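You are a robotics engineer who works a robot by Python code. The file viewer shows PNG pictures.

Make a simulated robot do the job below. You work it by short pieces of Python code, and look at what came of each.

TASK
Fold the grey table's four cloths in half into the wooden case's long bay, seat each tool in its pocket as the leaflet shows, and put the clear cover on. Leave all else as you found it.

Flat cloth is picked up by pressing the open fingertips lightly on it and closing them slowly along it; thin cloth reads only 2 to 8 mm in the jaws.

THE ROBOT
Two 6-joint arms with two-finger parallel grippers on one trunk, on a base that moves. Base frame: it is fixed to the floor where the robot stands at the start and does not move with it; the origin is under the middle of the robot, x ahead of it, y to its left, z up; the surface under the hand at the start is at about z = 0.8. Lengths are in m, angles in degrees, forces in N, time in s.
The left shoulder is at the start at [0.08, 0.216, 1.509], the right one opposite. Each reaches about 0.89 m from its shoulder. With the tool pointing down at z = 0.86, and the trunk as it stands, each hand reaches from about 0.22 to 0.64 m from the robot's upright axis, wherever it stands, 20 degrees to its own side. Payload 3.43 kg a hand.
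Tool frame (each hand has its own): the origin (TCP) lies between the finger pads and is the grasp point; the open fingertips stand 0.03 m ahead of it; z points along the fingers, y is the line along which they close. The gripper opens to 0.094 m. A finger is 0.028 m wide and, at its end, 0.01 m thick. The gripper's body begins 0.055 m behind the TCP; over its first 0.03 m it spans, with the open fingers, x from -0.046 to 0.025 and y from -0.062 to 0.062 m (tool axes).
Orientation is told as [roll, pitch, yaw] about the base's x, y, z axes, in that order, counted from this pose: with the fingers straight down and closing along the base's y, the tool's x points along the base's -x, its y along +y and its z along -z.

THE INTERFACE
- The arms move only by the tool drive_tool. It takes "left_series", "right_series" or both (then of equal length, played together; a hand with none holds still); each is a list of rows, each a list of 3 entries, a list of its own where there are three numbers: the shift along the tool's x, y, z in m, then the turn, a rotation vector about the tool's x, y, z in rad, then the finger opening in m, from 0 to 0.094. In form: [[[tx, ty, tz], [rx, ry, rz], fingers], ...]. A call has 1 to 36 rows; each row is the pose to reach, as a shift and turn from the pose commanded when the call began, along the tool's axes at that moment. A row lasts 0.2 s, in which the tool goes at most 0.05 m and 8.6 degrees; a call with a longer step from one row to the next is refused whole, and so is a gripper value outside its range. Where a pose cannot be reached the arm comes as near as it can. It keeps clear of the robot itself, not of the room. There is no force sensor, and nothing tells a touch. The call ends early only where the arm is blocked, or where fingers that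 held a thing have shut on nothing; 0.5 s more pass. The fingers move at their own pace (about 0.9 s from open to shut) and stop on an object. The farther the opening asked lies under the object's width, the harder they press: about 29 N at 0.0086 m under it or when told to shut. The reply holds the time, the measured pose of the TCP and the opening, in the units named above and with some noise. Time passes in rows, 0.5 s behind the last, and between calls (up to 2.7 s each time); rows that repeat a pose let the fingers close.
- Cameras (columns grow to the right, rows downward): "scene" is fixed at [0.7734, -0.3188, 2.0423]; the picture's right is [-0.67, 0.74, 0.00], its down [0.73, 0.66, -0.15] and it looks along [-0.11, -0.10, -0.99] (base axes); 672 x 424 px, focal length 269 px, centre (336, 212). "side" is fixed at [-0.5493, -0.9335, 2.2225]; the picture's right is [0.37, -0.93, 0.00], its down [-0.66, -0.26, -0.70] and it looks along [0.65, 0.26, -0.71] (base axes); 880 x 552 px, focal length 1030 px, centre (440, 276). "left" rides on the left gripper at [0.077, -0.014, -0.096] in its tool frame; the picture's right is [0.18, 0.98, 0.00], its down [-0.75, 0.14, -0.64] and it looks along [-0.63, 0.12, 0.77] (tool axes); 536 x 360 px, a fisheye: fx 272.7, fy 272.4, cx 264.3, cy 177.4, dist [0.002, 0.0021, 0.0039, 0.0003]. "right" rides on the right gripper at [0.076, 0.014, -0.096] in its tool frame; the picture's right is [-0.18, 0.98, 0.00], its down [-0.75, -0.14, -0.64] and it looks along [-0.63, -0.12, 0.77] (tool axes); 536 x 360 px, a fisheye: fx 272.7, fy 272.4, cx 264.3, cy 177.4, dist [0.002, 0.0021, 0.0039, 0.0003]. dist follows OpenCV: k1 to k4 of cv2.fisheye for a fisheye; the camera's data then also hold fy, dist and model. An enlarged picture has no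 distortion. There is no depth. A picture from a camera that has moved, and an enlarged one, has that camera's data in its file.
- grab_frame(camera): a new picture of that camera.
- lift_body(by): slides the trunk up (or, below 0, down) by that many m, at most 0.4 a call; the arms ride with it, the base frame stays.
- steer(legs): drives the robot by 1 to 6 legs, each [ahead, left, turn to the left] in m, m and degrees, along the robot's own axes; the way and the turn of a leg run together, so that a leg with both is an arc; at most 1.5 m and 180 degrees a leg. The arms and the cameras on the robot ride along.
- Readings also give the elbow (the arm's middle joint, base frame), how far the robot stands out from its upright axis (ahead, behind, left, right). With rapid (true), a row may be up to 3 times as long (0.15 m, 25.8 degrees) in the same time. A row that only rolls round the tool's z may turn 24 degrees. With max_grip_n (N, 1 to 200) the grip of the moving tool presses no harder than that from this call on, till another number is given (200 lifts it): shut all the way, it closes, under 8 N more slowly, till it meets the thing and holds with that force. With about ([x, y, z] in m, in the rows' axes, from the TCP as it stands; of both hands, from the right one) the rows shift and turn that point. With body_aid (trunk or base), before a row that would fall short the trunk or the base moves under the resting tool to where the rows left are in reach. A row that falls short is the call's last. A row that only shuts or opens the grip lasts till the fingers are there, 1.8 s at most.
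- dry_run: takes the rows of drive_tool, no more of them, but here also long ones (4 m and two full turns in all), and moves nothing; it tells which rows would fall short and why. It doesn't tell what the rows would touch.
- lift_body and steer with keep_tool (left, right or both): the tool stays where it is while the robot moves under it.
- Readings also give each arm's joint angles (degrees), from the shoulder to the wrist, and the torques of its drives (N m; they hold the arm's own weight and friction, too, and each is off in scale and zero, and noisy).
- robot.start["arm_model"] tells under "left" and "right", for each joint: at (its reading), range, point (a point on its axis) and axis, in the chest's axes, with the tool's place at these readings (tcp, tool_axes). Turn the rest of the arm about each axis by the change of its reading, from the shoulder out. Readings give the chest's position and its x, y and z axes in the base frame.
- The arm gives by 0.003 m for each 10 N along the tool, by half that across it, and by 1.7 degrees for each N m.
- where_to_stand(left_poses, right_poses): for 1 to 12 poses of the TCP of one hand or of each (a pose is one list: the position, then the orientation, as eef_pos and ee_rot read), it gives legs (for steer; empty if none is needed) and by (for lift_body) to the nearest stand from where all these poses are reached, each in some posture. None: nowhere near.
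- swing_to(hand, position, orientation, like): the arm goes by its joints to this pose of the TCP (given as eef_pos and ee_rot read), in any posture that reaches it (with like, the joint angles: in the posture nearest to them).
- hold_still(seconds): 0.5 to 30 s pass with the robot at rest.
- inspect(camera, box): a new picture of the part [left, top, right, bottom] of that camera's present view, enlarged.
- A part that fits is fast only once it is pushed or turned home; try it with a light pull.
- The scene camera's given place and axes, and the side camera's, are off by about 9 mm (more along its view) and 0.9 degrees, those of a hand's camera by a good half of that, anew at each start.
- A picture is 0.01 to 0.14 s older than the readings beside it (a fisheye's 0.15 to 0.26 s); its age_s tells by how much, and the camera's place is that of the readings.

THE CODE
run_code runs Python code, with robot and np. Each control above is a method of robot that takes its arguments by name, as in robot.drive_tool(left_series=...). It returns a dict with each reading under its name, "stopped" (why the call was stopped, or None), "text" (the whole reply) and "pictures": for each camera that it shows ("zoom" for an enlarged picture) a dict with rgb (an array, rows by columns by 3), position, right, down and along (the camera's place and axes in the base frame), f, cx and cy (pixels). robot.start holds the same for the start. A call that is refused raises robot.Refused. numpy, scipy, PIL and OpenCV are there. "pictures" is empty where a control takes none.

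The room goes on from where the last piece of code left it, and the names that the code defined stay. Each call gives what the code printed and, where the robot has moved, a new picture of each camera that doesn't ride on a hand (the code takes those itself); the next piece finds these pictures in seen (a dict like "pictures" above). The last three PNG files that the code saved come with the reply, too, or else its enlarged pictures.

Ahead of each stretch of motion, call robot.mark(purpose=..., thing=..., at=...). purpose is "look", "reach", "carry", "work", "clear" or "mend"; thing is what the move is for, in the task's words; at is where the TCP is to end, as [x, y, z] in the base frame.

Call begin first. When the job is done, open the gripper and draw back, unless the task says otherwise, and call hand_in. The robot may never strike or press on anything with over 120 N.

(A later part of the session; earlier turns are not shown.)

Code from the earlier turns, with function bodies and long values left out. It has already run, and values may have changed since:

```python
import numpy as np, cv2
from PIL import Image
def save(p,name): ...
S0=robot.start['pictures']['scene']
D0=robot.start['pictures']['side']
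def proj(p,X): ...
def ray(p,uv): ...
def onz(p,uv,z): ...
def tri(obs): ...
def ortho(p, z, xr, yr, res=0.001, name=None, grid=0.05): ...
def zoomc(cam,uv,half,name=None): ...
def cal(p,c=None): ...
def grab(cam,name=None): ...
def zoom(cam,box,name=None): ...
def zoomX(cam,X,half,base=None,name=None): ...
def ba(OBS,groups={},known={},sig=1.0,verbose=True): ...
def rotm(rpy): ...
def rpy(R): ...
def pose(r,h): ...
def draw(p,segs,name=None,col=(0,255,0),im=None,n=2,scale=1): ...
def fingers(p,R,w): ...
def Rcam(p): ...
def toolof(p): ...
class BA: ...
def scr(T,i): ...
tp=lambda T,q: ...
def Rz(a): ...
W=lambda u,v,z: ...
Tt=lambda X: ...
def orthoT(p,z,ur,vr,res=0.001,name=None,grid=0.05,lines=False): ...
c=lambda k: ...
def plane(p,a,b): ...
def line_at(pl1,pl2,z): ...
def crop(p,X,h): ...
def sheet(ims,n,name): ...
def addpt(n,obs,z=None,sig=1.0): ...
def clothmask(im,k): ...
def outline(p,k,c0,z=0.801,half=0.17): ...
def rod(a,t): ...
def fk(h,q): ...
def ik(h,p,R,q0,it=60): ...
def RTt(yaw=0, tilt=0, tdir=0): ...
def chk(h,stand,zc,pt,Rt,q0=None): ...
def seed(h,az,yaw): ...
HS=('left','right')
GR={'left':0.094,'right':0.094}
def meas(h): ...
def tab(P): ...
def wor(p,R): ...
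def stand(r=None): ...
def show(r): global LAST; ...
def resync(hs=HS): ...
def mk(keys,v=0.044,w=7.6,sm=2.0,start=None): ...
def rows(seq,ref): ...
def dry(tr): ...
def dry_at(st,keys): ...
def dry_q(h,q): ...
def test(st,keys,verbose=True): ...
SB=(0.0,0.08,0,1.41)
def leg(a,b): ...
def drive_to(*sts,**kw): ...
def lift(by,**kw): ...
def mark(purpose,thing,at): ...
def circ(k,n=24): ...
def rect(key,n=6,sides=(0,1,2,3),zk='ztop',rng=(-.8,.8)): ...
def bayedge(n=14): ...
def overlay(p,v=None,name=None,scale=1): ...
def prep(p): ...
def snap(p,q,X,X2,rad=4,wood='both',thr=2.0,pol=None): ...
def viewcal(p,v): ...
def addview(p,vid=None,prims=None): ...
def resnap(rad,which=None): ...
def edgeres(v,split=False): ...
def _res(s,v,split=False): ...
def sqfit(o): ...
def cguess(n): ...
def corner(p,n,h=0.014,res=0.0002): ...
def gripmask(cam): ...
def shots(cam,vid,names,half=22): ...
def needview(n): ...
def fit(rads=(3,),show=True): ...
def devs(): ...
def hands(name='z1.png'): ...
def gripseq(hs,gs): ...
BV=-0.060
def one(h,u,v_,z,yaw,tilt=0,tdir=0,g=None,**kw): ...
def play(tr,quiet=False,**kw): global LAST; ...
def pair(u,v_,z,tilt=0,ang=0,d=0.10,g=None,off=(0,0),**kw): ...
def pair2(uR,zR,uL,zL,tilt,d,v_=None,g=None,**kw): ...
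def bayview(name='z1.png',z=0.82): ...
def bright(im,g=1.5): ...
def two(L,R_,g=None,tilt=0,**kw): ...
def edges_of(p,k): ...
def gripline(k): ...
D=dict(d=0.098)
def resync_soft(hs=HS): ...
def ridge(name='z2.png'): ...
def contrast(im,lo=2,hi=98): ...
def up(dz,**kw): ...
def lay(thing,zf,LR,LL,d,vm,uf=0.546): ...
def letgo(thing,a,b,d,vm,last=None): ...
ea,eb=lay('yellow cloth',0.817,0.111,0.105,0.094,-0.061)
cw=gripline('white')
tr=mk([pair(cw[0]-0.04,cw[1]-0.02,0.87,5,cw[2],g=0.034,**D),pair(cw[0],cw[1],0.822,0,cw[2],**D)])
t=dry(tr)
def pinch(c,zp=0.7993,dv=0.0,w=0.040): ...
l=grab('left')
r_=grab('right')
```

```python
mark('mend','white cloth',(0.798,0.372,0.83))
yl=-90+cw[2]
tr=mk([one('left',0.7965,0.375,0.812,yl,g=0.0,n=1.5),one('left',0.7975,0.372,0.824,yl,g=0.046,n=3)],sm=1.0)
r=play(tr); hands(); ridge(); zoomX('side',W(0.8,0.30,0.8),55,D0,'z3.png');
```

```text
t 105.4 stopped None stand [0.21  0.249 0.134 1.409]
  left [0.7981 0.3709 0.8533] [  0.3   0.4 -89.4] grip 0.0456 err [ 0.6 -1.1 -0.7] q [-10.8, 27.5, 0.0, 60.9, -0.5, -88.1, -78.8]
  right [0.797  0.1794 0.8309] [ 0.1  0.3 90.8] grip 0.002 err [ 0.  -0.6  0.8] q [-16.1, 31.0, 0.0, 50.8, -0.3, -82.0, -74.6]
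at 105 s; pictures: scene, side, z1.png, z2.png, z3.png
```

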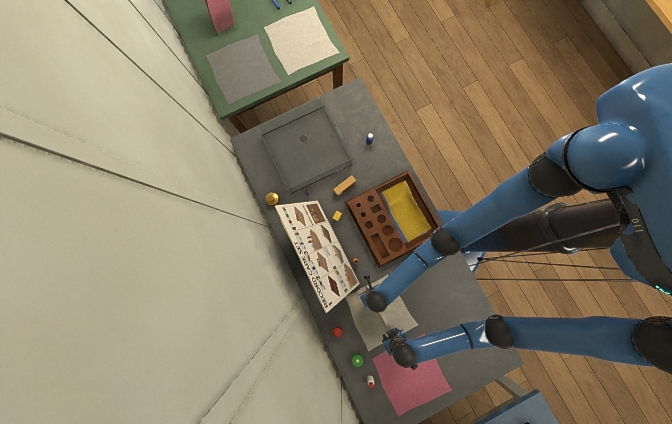

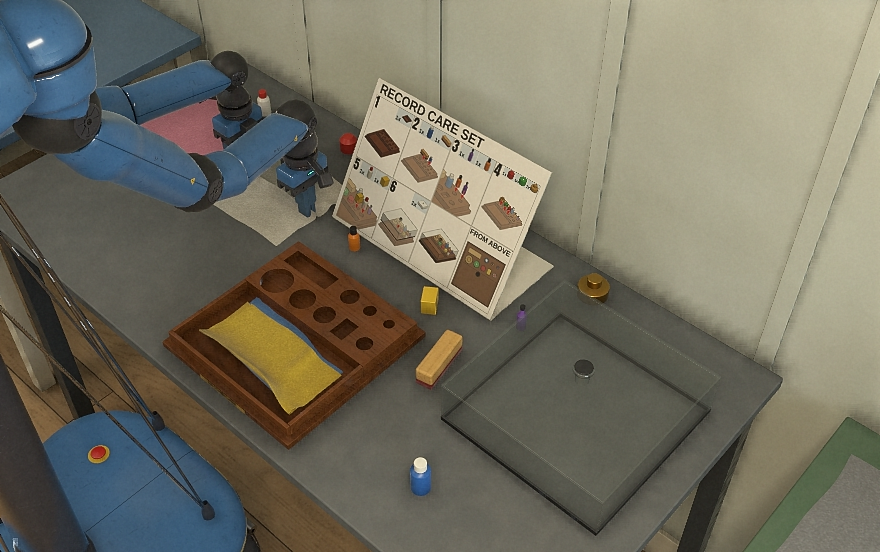

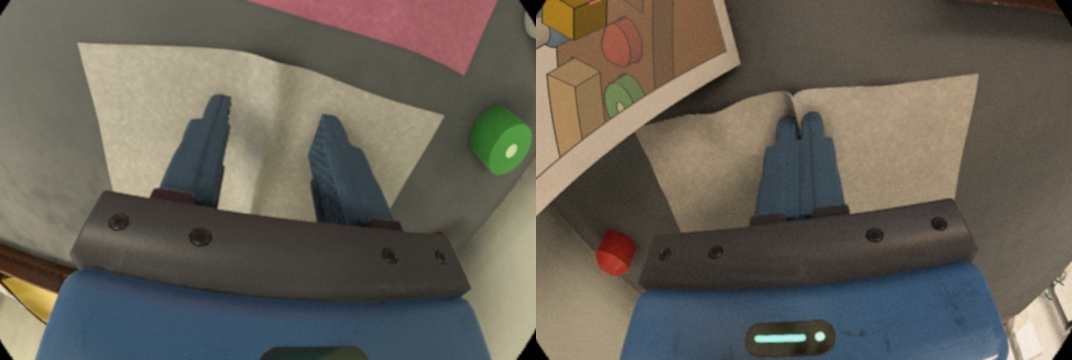

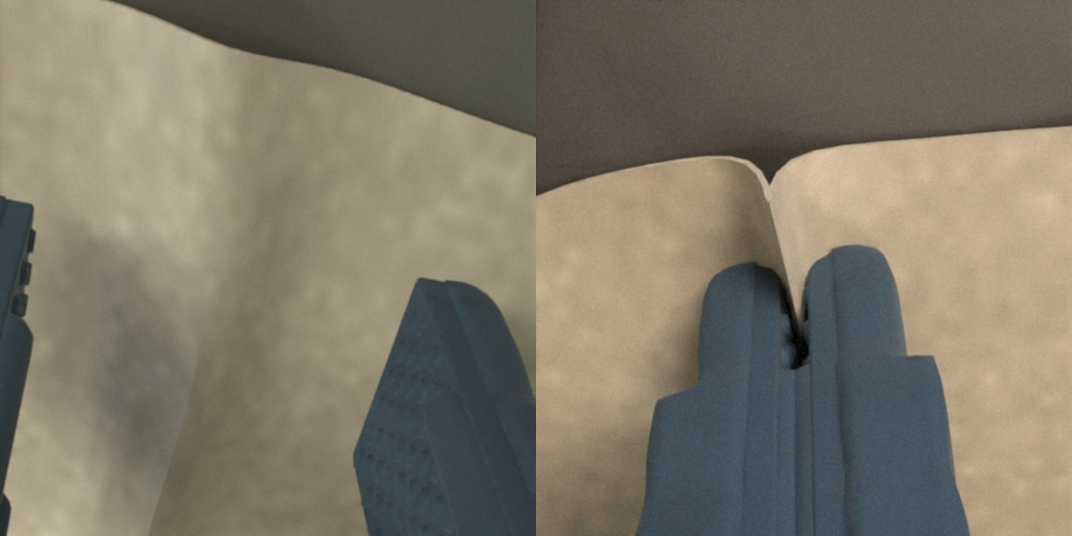

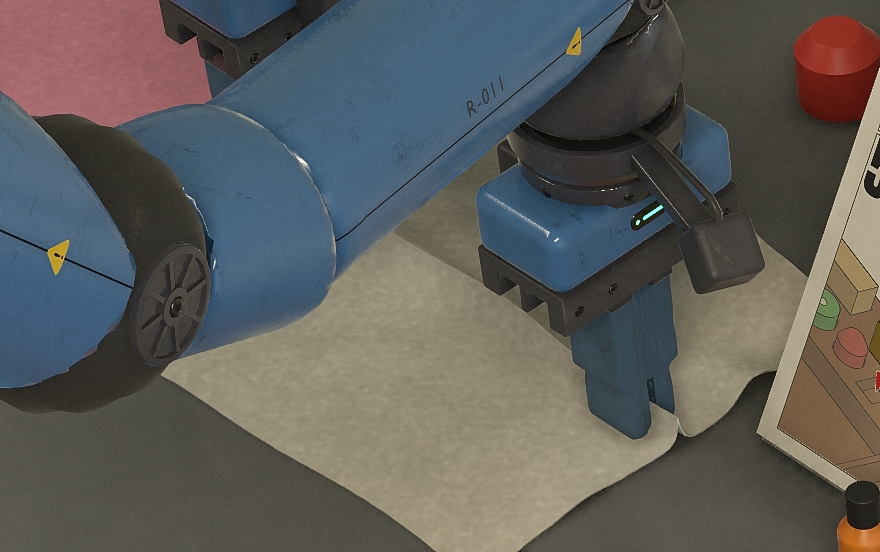

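```python
l=grab('left'); cr=Tt(onz(cal(l),np.array([(278,63),(270,125),(257,200)],float),0.81)); print(np.round(cr,4))
uc=float(np.clip(cr[1,0],0.794,0.801)); print(uc)
resync_soft(('left',))
tr=mk([one('left',uc,0.372,0.807,yl,g=0.050,n=2),one('left',uc,0.372,0.7988,yl,n=1.8)],sm=1.0)
p,R,_=tr['left'][-1]; gs=list(np.linspace(0.045,0.006,8))+[0.0]*2
tr['left']+=[(p+np.array([0,0,0.0008*(i+1)/len(gs)]),R,float(g)) for i,g in enumerate(gs)]
r=play(tr); devs(); hands(); ridge()
```

```text
[[0.7939 0.4028 0.81  ]
 [0.7978 0.3653 0.81  ]
 [0.8017 0.304  0.81  ]]
0.7978068443530054
t 114.6 stopped None stand [0.209 0.249 0.134 1.409]
  left [0.7993 0.3714 0.831 ] [ -0.1  -0.1 -89.4] grip 0.0074 err [ 1.5 -0.6  1.4] q [-10.4, 29.0, 0.0, 54.2, 0.1, -83.3, -79.1]
  right [0.797  0.1793 0.831 ] [ 0.   0.3 90.8] grip 0.002 err [-0.  -0.7  0.9] q [-16.0, 31.1, 0.0, 50.7, -0.3, -81.8, -74.6]
left dev mm [ 0.7 -0.1  2.2] deg [-0.24  0.11  0.17] tq [-0.09, 15.13, -1.05, 5.61, -0.11, 0.47, 0.04]
right dev mm [-0.5 -0.6  0.8] deg [-0.25 -0.    0.25] tq [0.9, 17.58, 0.09, 6.67, -0.27, 0.1, 0.03]
at 115 s; pictures: scene, side, z1.png, z2.png
```

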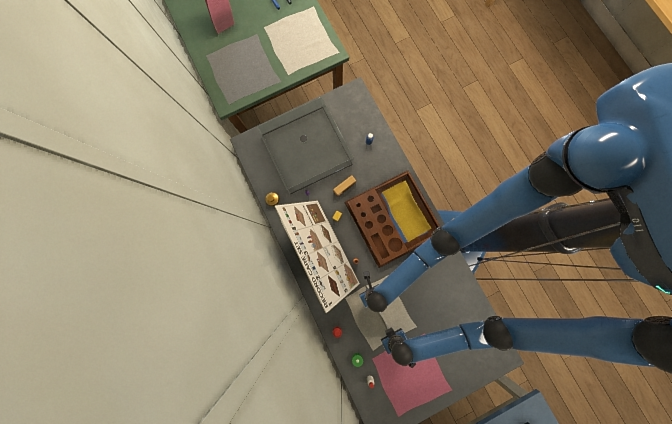

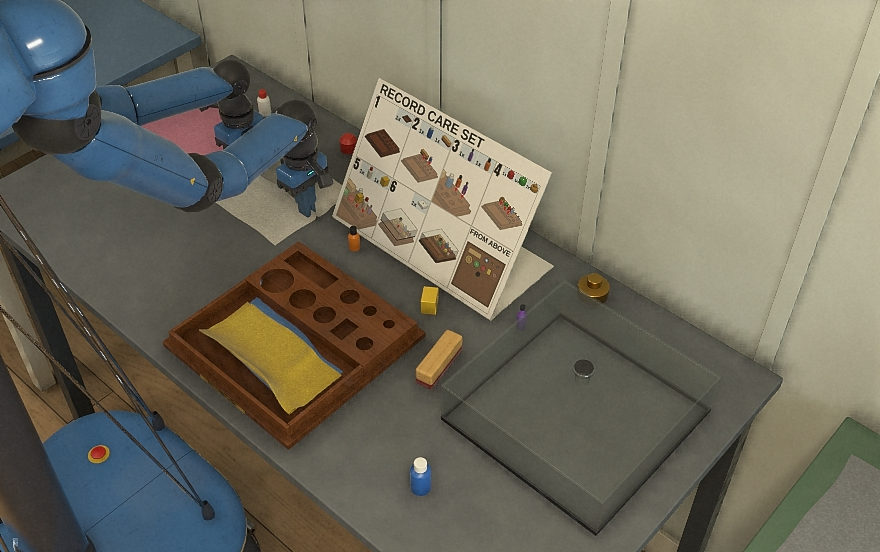

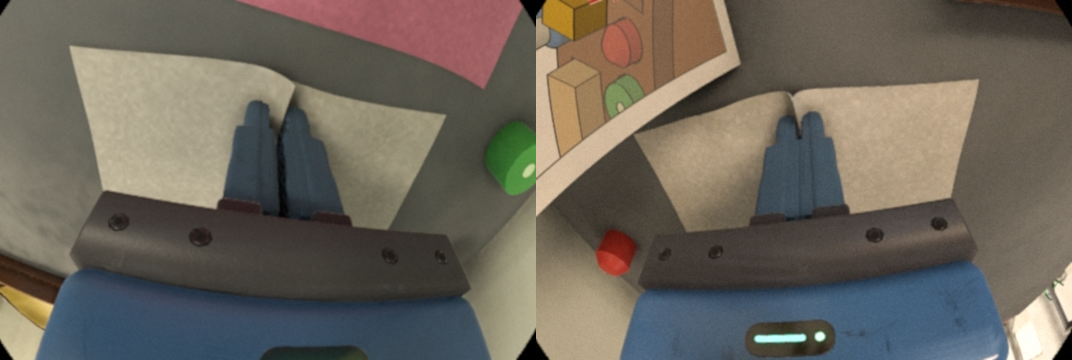

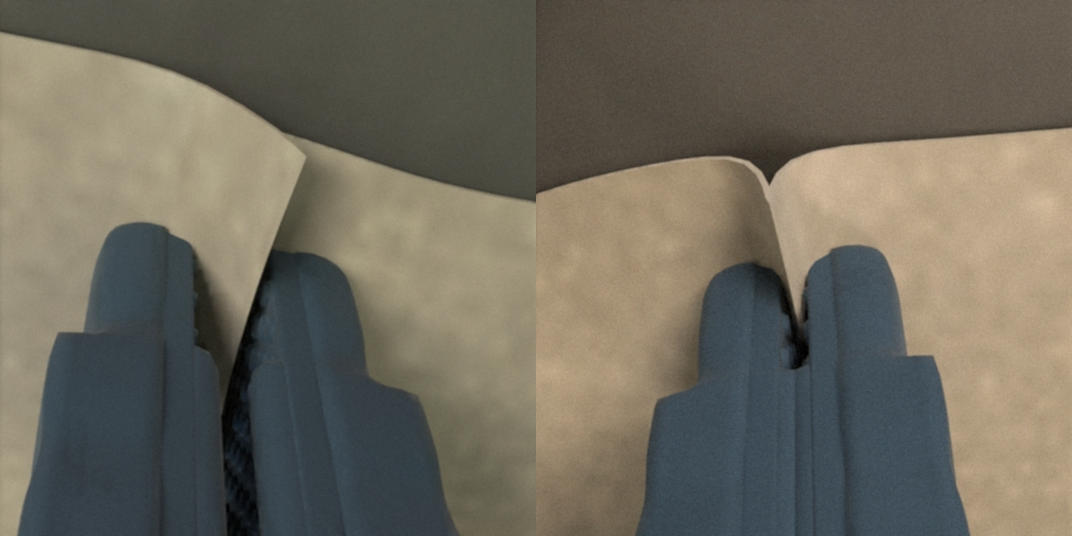

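```python
l=grab('left'); print('L near,far',np.round(Tt(onz(cal(l),np.array([(69,45),(446,115)],float),0.8012)),4))
mark('carry','white cloth',(0.797,0.276,0.88))
tr=mk([up(0.007,n=5),up(0.05,n=4)],sm=1.0)
try: r=play(tr)
except RuntimeError as e: print(e)
hands(); ridge(); orthoT(zoomX('scene',W(0.80,0.278,0.8),46,S0),0.801,(0.63,0.97),(0.10,0.45),0.0005,'z3.png',0.02);
```

```text
L near,far [[0.6812 0.4048 0.8012]
 [0.8964 0.4062 0.8012]]
t 117.7 stopped None stand [0.211 0.249 0.134 1.409]
  left [0.7986 0.3713 0.879 ] [ -0.1  -0.1 -89.9] grip 0.002 err [ 0.8 -0.7 -0.6] q [-10.5, 27.1, 0.0, 66.2, 0.1, -93.3, -79.6]
  right [0.7974 0.18   0.88  ] [ 0.   0.3 90.8] grip 0.002 err [ 0.4 -0.  -0.1] q [-16.2, 29.1, 0.0, 63.1, -0.3, -92.2, -74.5]
at 118 s; pictures: scene, side, z1.png, z2.png, z3.png
```

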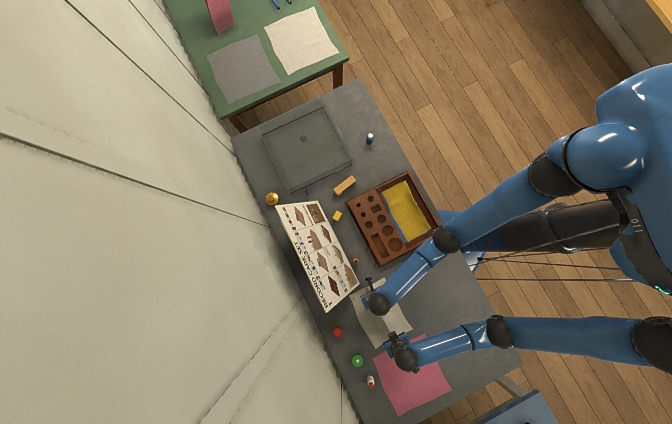

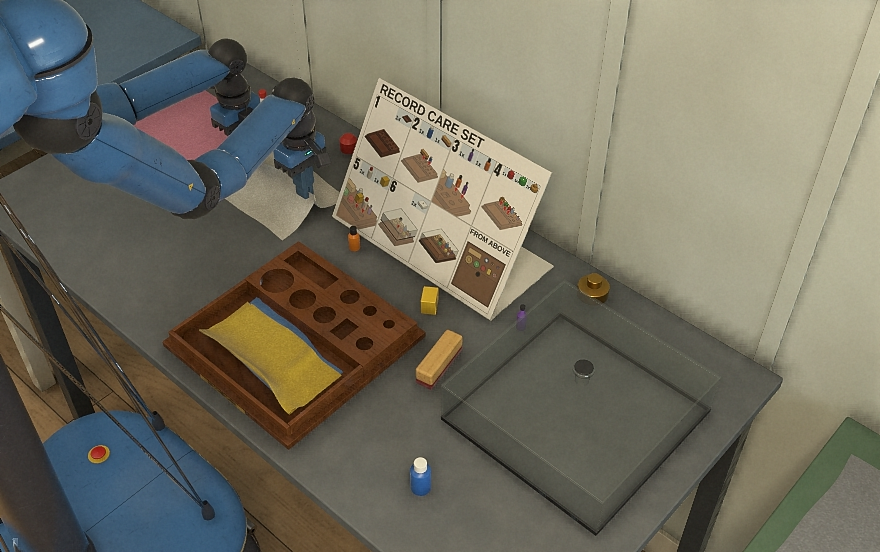

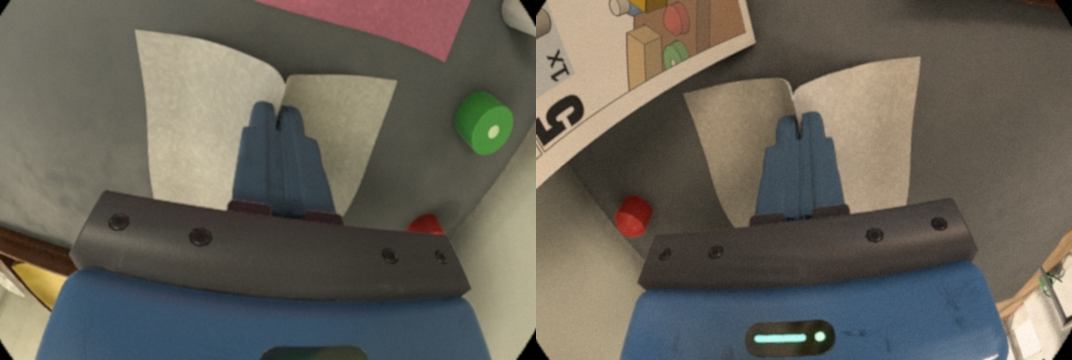

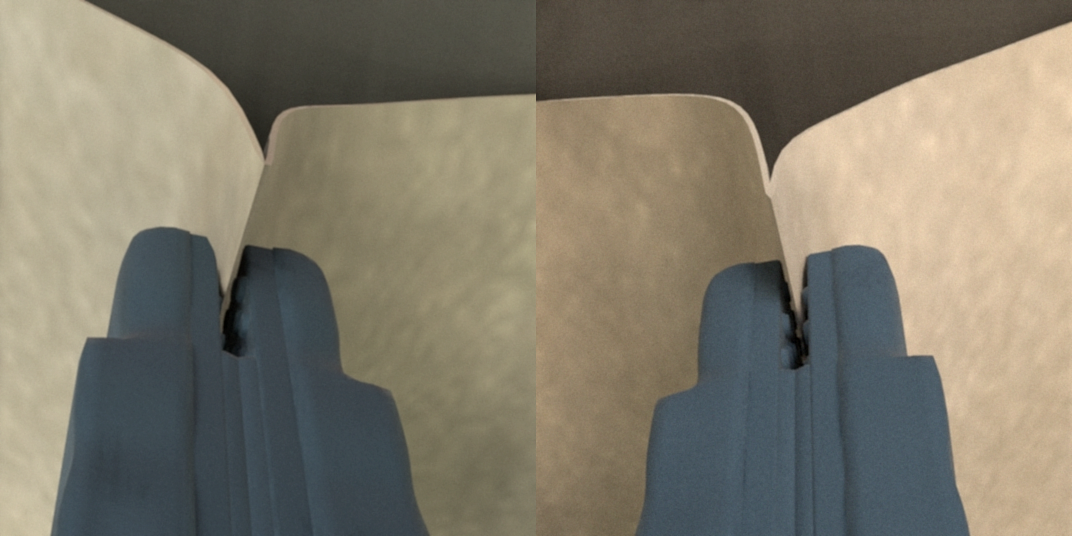

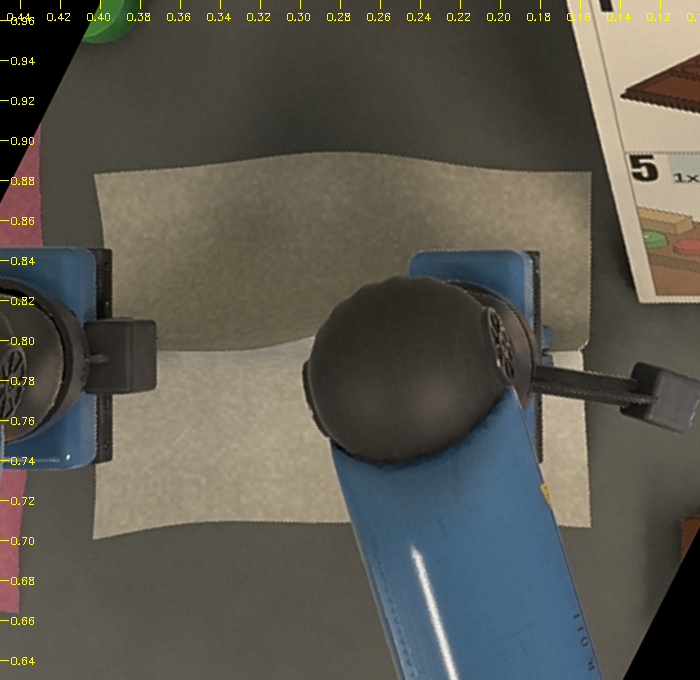

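```python
kw=dict(d=0.0975)
mark('carry','white cloth',(0.535,BV,0.99))
tr=mk([pair(0.797,0.276,0.895,0,0,v=0.02,**kw),pair(0.793,0.276,0.945,6,0,v=0.025,**kw),pair(0.765,0.23,0.968,14,0,v=0.03,**kw),pair(0.745,0.107,0.968,20,0,v=0.03,**kw)],sm=3)
t=dry(tr); assert 'every' in t,t
r=play(tr)
drive_to(SB)
hands(); sd=zoomX('side',W(0.535,BV,0.90),130,D0,'z2.png')
a=zoom('right',[210,10,340,140]); b=zoom('left',[195,10,325,140]); sheet([b['rgb'],a['rgb']],2,'z3.png')
```

```text
t 121.0 stopped None stand [0.21  0.249 0.134 1.409]
  left [0.7344 0.2036 0.9953] [ 19.8  -0.2 -90. ] grip 0.002 err [-0.3 -0.9 -0.9] q [-34.9, 19.5, 0.0, 97.0, -11.2, -99.7, -58.7]
  right [0.7359 0.0092 0.997 ] [-19.9   0.3  90.3] grip 0.002 err [ 1.2 -0.3  0.8] q [3.7, 7.8, 0.0, 113.8, 1.0, -101.7, -93.5]
t 123.1 stopped None stand [-0.005  0.073  0.036  1.409]
  left [0.52   0.0284 0.9963] [ 20.    0.  -90.1] grip 0.002 err [ 0.6 -0.6 -0.6] q [-34.9, 19.5, 0.0, 97.0, -11.2, -99.7, -58.7]
  right [ 0.5208 -0.166   0.9981] [-20.1   0.2  90.2] grip 0.002 err [-0.1 -0.6  0.3] q [3.7, 7.8, 0.0, 113.9, 1.1, -101.8, -93.5]
at 124 s; pictures: scene, side, z1.png, z2.png, z3.png
```

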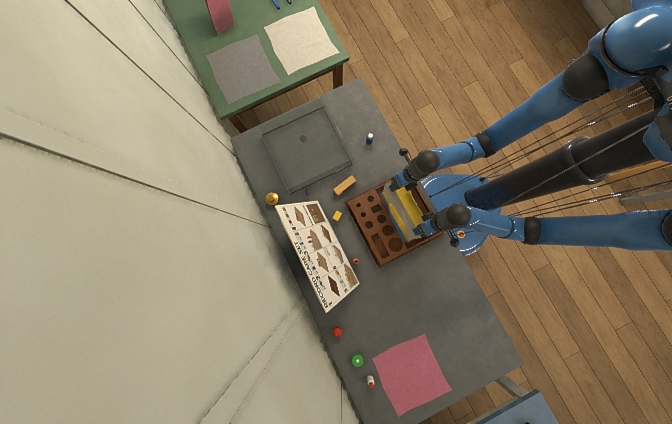

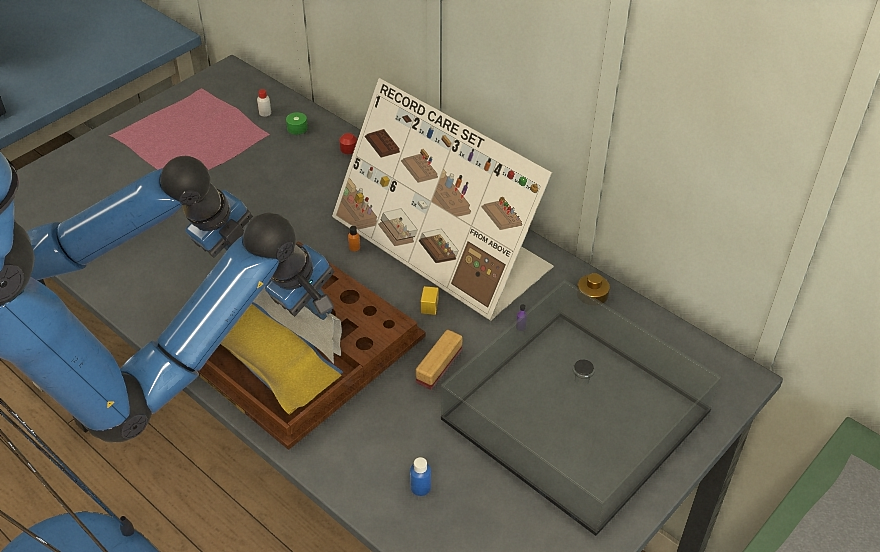

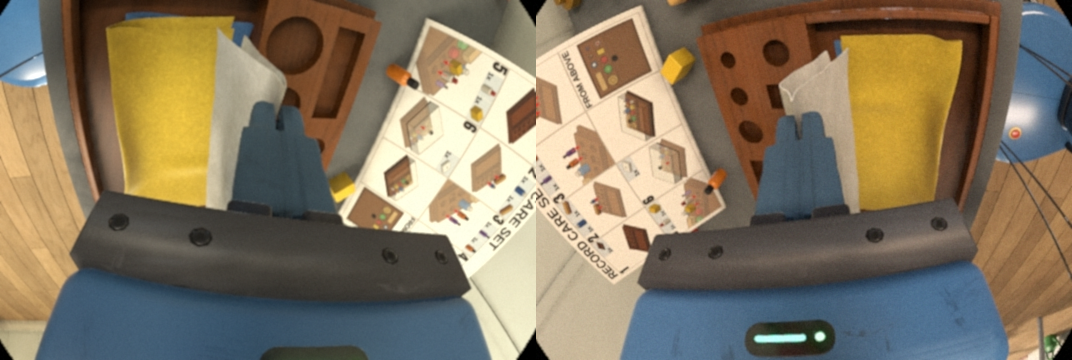

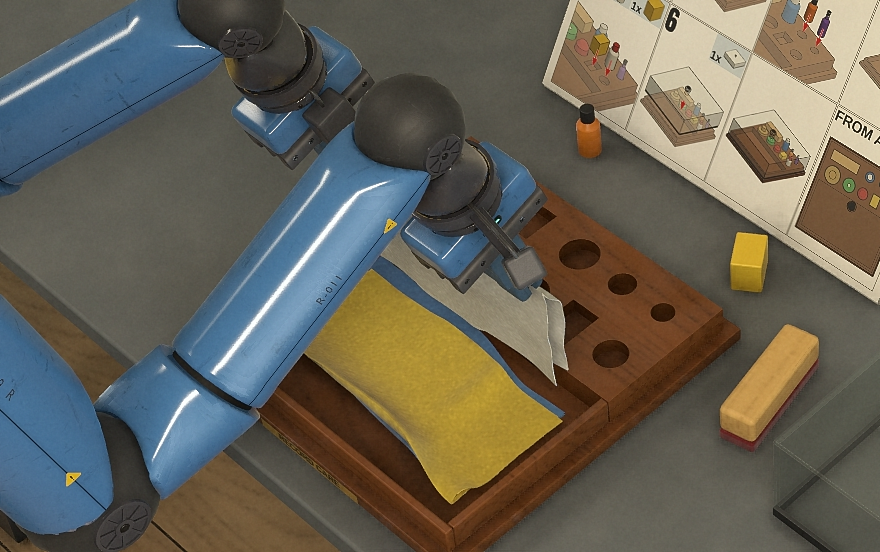

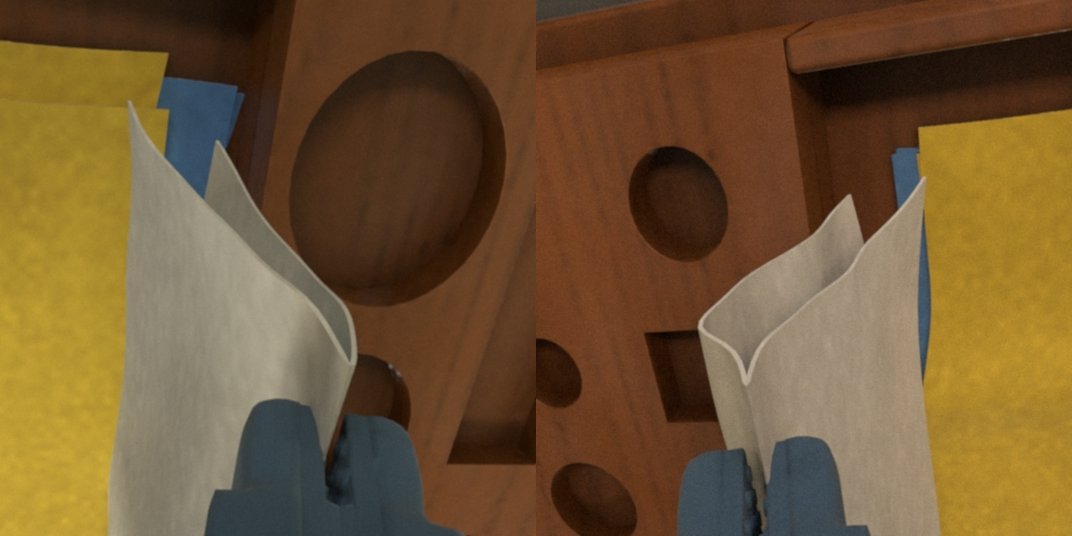

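```python
rr=grab('right'); ll=grab('left')
for n,o in[('nearR',[(a,(925-536,177)),(sd,(557,386))]),('farR',[(a,(850-536,194)),(sd,(568,370))]),('yel corner',[(a,(919-536,127)),(sd,(563,422))]),('yel fold',[(rr,(962-536,41)),(sd,(457,490))])]:
    X,res=tri([(cal(p),uv) for p,uv in o]); print(n,np.round(Tt(X),4),res)
print([np.round(Tt(onz(cal(b),np.array((130,101.)),z)),3) for z in(0.85,0.86,0.87)])
Image.fromarray(bright(zoomX('side',W(0.45,-0.12,0.82),55,D0)['rgb'])).save('z1.png')
sheet([zoom('left',[90,10,230,200])['rgb'],zoom('right',[310,20,440,210])['rgb']],2,'z2.png')
```

```text
nearR [ 0.5265 -0.1955  0.877 ] [array([-16.4, -11. ]), array([-5.3,  0.9])]
farR [ 0.5421 -0.1938  0.8811] [array([-14. ,  -6.5]), array([-4.1,  1.3])]
yel corner [ 0.5372 -0.1915  0.8193] [array([-1. , -0.6]), array([-0.4,  0.1])]
yel fold [ 0.4243 -0.1904  0.8382] [array([-0.4, -0.7]), array([-0.8, -0.3])]
[array([0.525, 0.058, 0.85 ]), array([0.523, 0.06 , 0.86 ]), array([0.521, 0.062, 0.87 ])]
at 125 s; pictures: z1.png, z2.png
```

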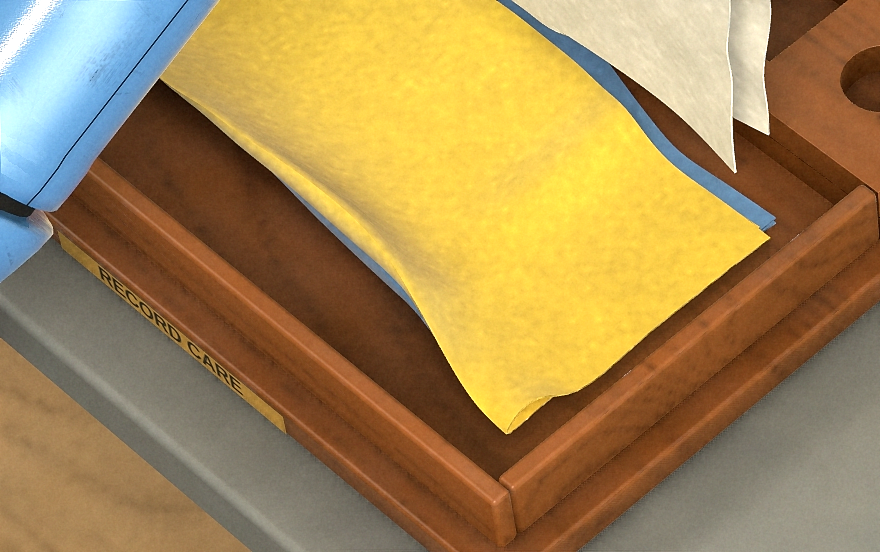

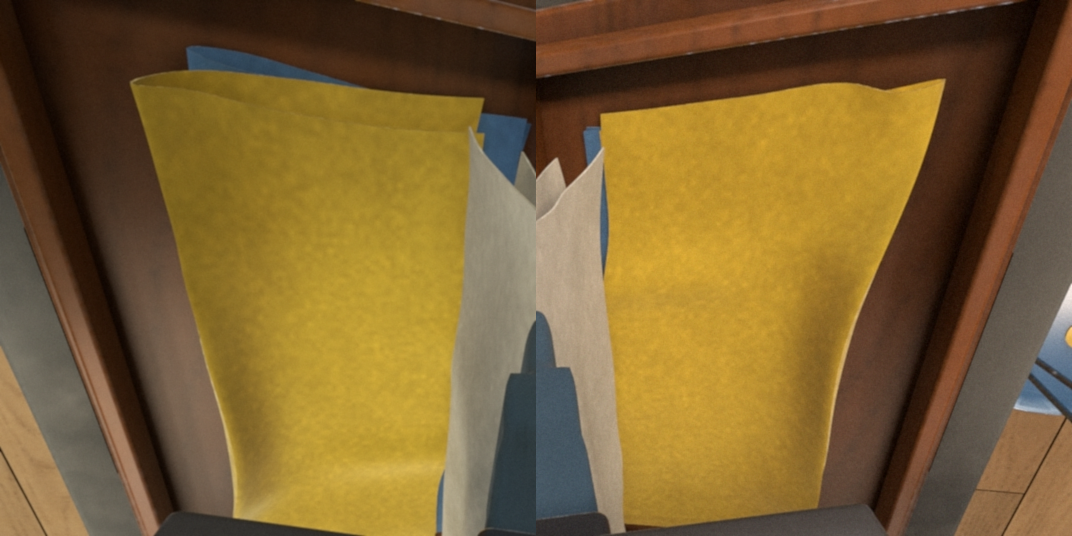

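```python
resync()
ea,eb=lay('white cloth',0.821,0.108,0.108,0.0975,-0.061,uf=0.547)
hands('z1.png'); bayview('z2.png');
```

```text
t 128.5 stopped None stand [-1.000e-03  7.600e-02  4.100e-02  1.409e+00]
  left [0.423  0.0362 0.8632] [ 39.9   0.2 -90.3] grip 0.002 err [ 1.3 -0.3 -0.8] q [-50.3, -3.6, 0.0, 95.9, -32.2, -67.7, -34.3]
  right [ 0.4223 -0.1587  0.8639] [-39.9  -0.1  90.2] grip 0.002 err [ 0.5 -0.2 -0.1] q [5.4, -22.5, 0.0, 112.2, 4.7, -50.0, -97.2]
at 128 s; pictures: scene, side, z1.png, z2.png
```

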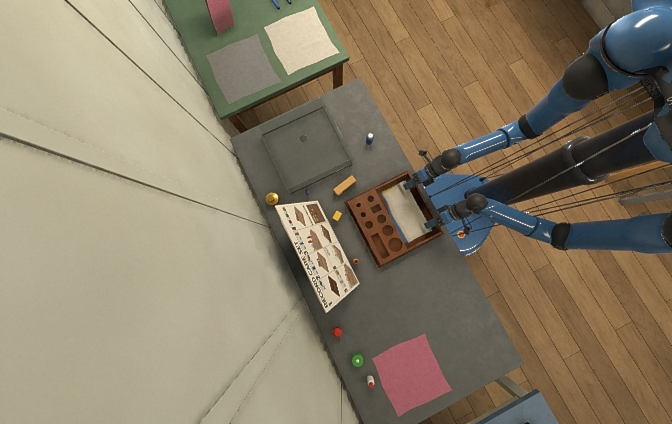

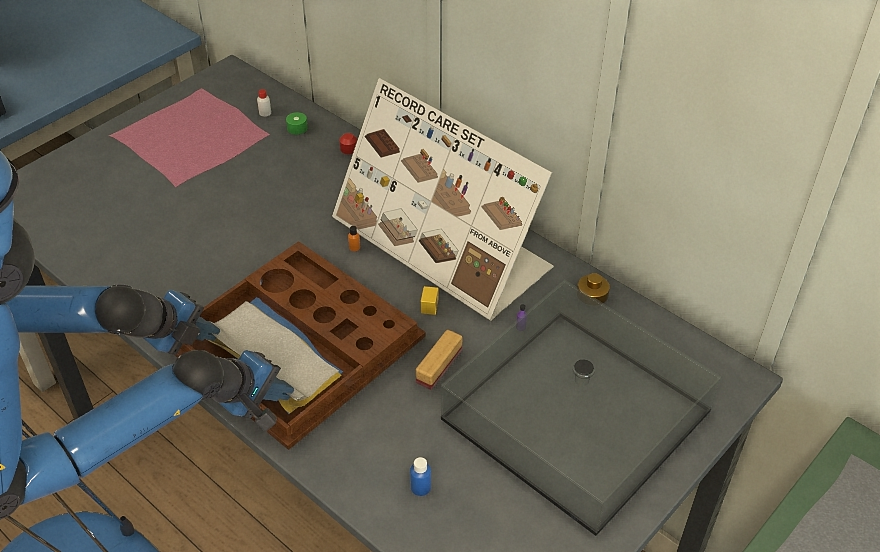

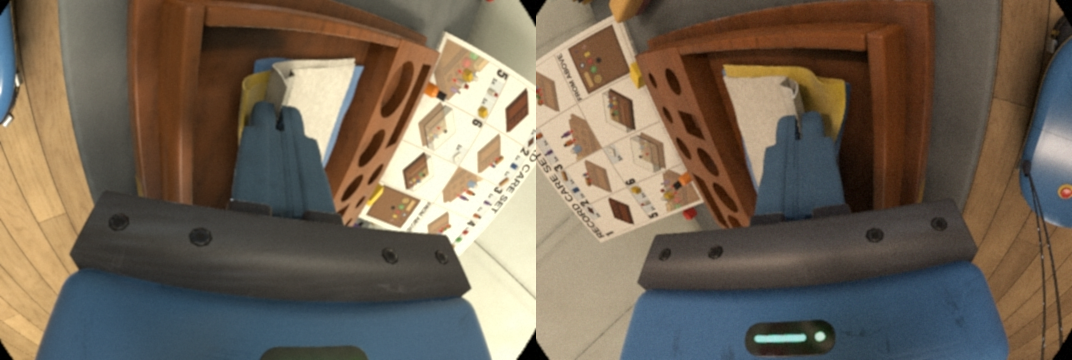

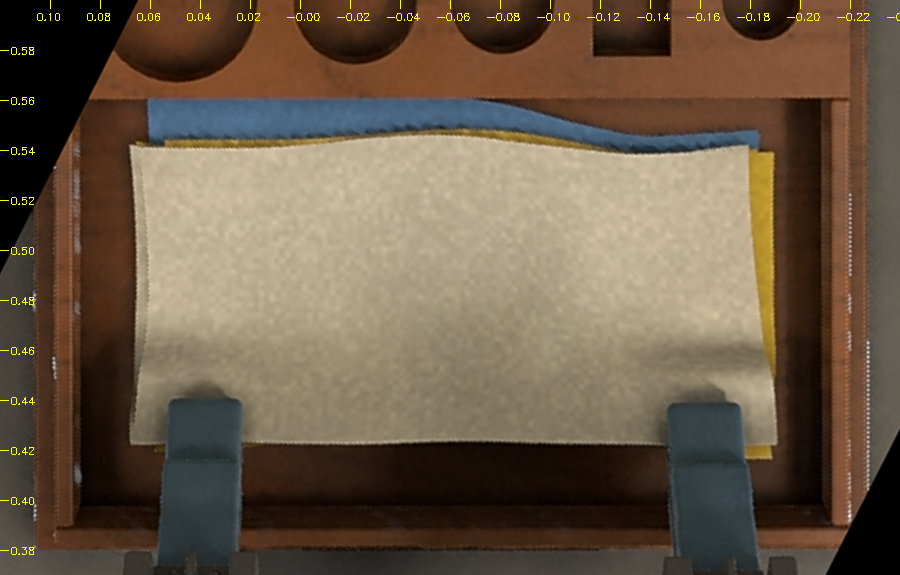

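```python
cp=gripline('pink'); SP=(0.21,0.35,11,1.409)
test(SP,[pair(cp[0],cp[1],0.86,0,cp[2],**D),pair(cp[0],cp[1],0.799,0,cp[2],**D),pair(cp[0],cp[1],0.95,10,cp[2],**D)])
letgo('white cloth',ea,eb,0.0975,-0.061,pair2(0.44,0.91,0.44,0.91,25,0.098,-0.05,g=0.04,v=0.03))
mark('reach','pink cloth',(cp[0],cp[1],0.83))
drive_to(SP)
tr=mk([pair(cp[0]-0.03,cp[1]-0.03,0.865,4,cp[2],g=0.052,**D),pair(cp[0],cp[1],0.822,0,cp[2],**D)]); t=dry(tr); assert 'every' in t,t
r=play(tr); devs(); hands()
for cam in HS: print(cam,[(n,np.round(g,4).tolist(),np.round(1000*(g-cguess(n)),1).tolist()) for _,n,_,g in shots(cam,'x',['pkNL','pkNR','pkFL','pkFR'],30)])
bayview('z2.png'); Image.fromarray(bright(zoomX('side',W(0.47,-0.06,0.82),90,D0)['rgb'],1.3)).save('z3.png')
```

```text
(0.21, 0.35, 11, 1.409) every row is in reach
    [([-3, 36, 54, 0, -89, -100], 0.0), ([-22, 35, 55, 0, -90, -54], 0.0)]
    [([-3, 41, 33, 0, -74, -100], 0.0), ([-22, 39, 37, 0, -75, -54], 0.0)]
    [([-2, 29, 81, 2, -100, -101], 0.0), ([-25, 29, 80, -6, -101, -53], 0.0)]
t 131.3 stopped None stand [-1.000e-03  7.600e-02  4.100e-02  1.409e+00]
  left [0.4278 0.0476 0.9362] [ 25.3   0.2 -90.2] grip 0.0402 err [ 0.5 -0.4 -1. ] q [-43.1, 1.6, 0.0, 108.5, -17.0, -91.0, -50.4]
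  right [ 0.4273 -0.1482  0.9376] [-24.9  -0.1  90.1] grip 0.0402 err [-0.  -0.2  0.4] q [2.1, -13.5, 0.0, 123.9, 1.0, -85.4, -92.0]
t 134.0 stopped None stand [ 0.209  0.349 10.609  1.409]
  left [0.6364 0.4005 0.9369] [ 25.4   0.3 -79.7] grip 0.0402 err [ 0.8 -0.5 -0.6] q [-43.0, 1.6, 0.0, 108.4, -17.0, -90.9, -50.4]
  right [0.6716 0.2075 0.938 ] [-25.   -0.2 100.7] grip 0.0402 err [ 0.6 -0.2  0.3] q [2.1, -13.5, 0.0, 123.8, 1.0, -85.4, -92.1]
t 136.7 stopped None stand [ 0.209  0.351 10.622  1.409]
  left [0.801  0.6561 0.8517] [  0.1   0.1 -92.4] grip 0.0523 err [ 1.   1.3 -0.3] q [-2.6, 37.5, 0.0, 43.2, 0.0, -80.6, -100.4]
  right [0.7929 0.4604 0.8513] [ 0.   0.  87.6] grip 0.0519 err [ 1.3  1.4 -0.7] q [-22.8, 37.3, 0.0, 43.6, 0.0, -80.9, -54.3]
left dev mm [0.1 1.8 0.3] deg [-0.08 -0.05  0.12] tq [-0.2, 18.1, -1.02, 6.62, -0.05, 0.02, 0.2]
right dev mm [ 0.8  1.4 -0.8] deg [-0.    0.07  0.04] tq [0.12, 20.62, 0.15, 6.61, 0.01, 0.03, 0.05]
left [('pkNL', [0.6723, 0.6909], [0.8, 1.3]), ('pkFL', [0.9221, 0.6802], [-0.5, 1.3])]
right [('pkNR', [0.6659, 0.4411], [2.2, -0.4]), ('pkFR', [0.9138, 0.4306], [-1.2, 0.0])]
at 137 s; pictures: scene, side, z1.png, z2.png, z3.png
```

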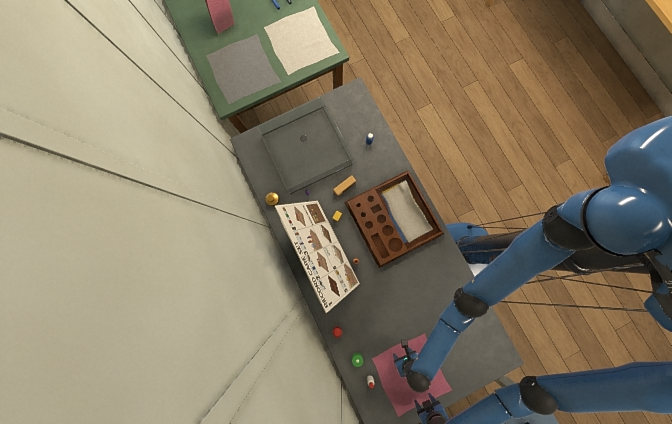

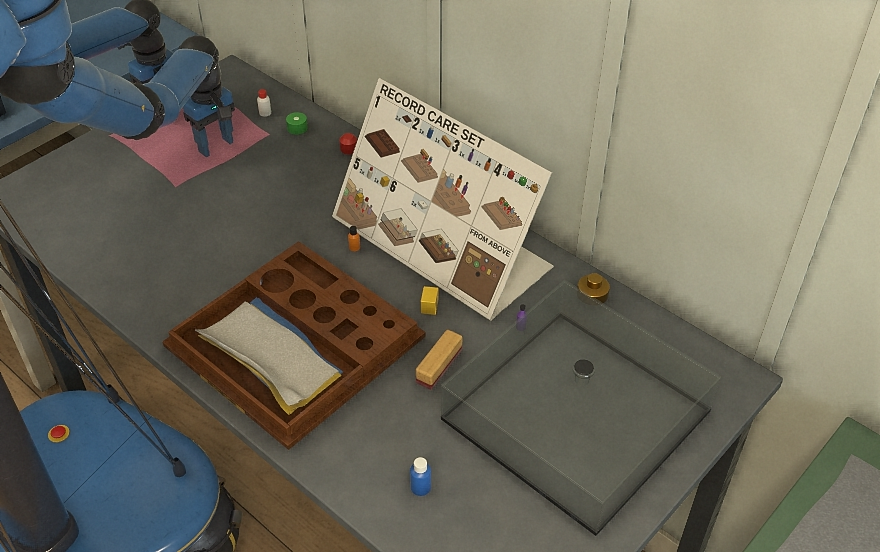

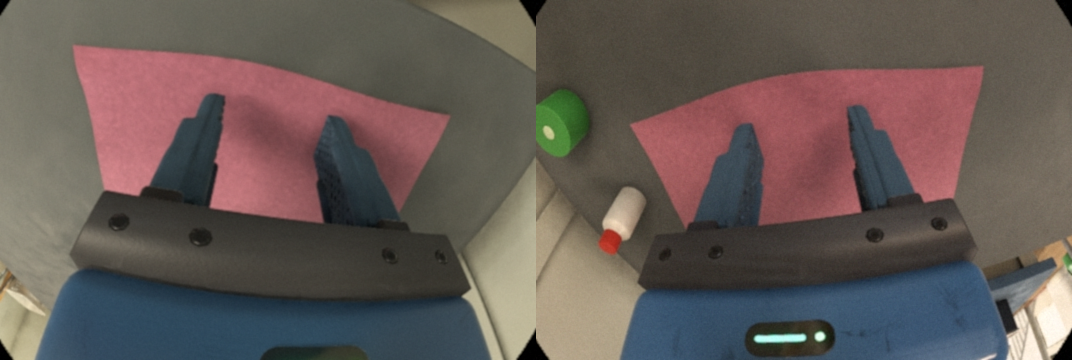

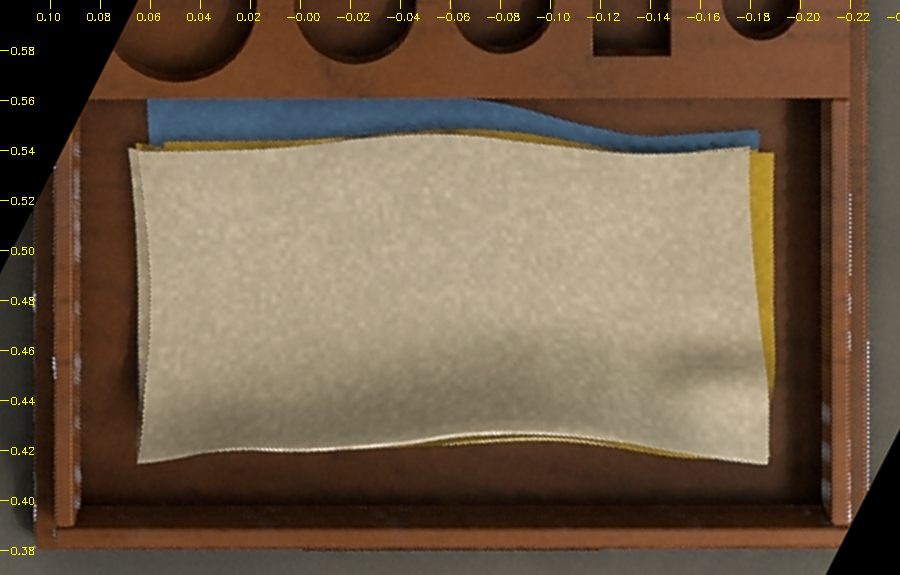

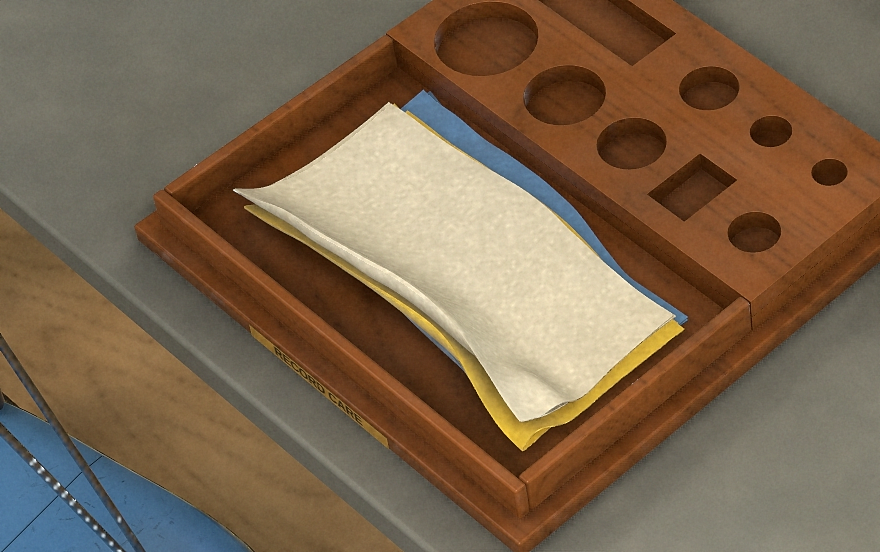

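```python
resync_soft()
mark('work','pink cloth',(cp[0],cp[1],0.83))
r=pinch(cp,zp=0.7988,w=0.052); devs(); hands(); ridge()
orthoT(zoomX('scene',W(0.80,0.556,0.8),46,S0),0.801,(0.63,0.97),(0.38,0.73),0.0005,'z3.png',0.02);
```

```text
t 142.6 stopped None stand [ 0.209  0.351 10.609  1.409]
  left [0.8022 0.6545 0.8309] [  0.3   0.3 -92.4] grip 0.002 err [ 2.3 -0.3  1.3] q [-2.8, 40.1, 0.0, 34.5, -0.3, -74.3, -100.1]
  right [0.7918 0.4592 0.831 ] [-0.1  0.1 87.5] grip 0.002 err [0.2 0.2 1.4] q [-22.8, 39.0, 0.0, 36.5, -0.1, -75.6, -54.1]
left dev mm [1.3 0.2 2.1] deg [ 0.15 -0.22  0.13] tq [0.73, 15.69, -0.91, 4.95, -0.13, -0.04, 0.1]
right dev mm [-0.2  0.4  1.3] deg [-0.05 -0.06 -0.08] tq [0.7, 19.06, 0.06, 5.74, -0.14, 0.08, 0.04]
at 143 s; pictures: scene, side, z1.png, z2.png, z3.png
```

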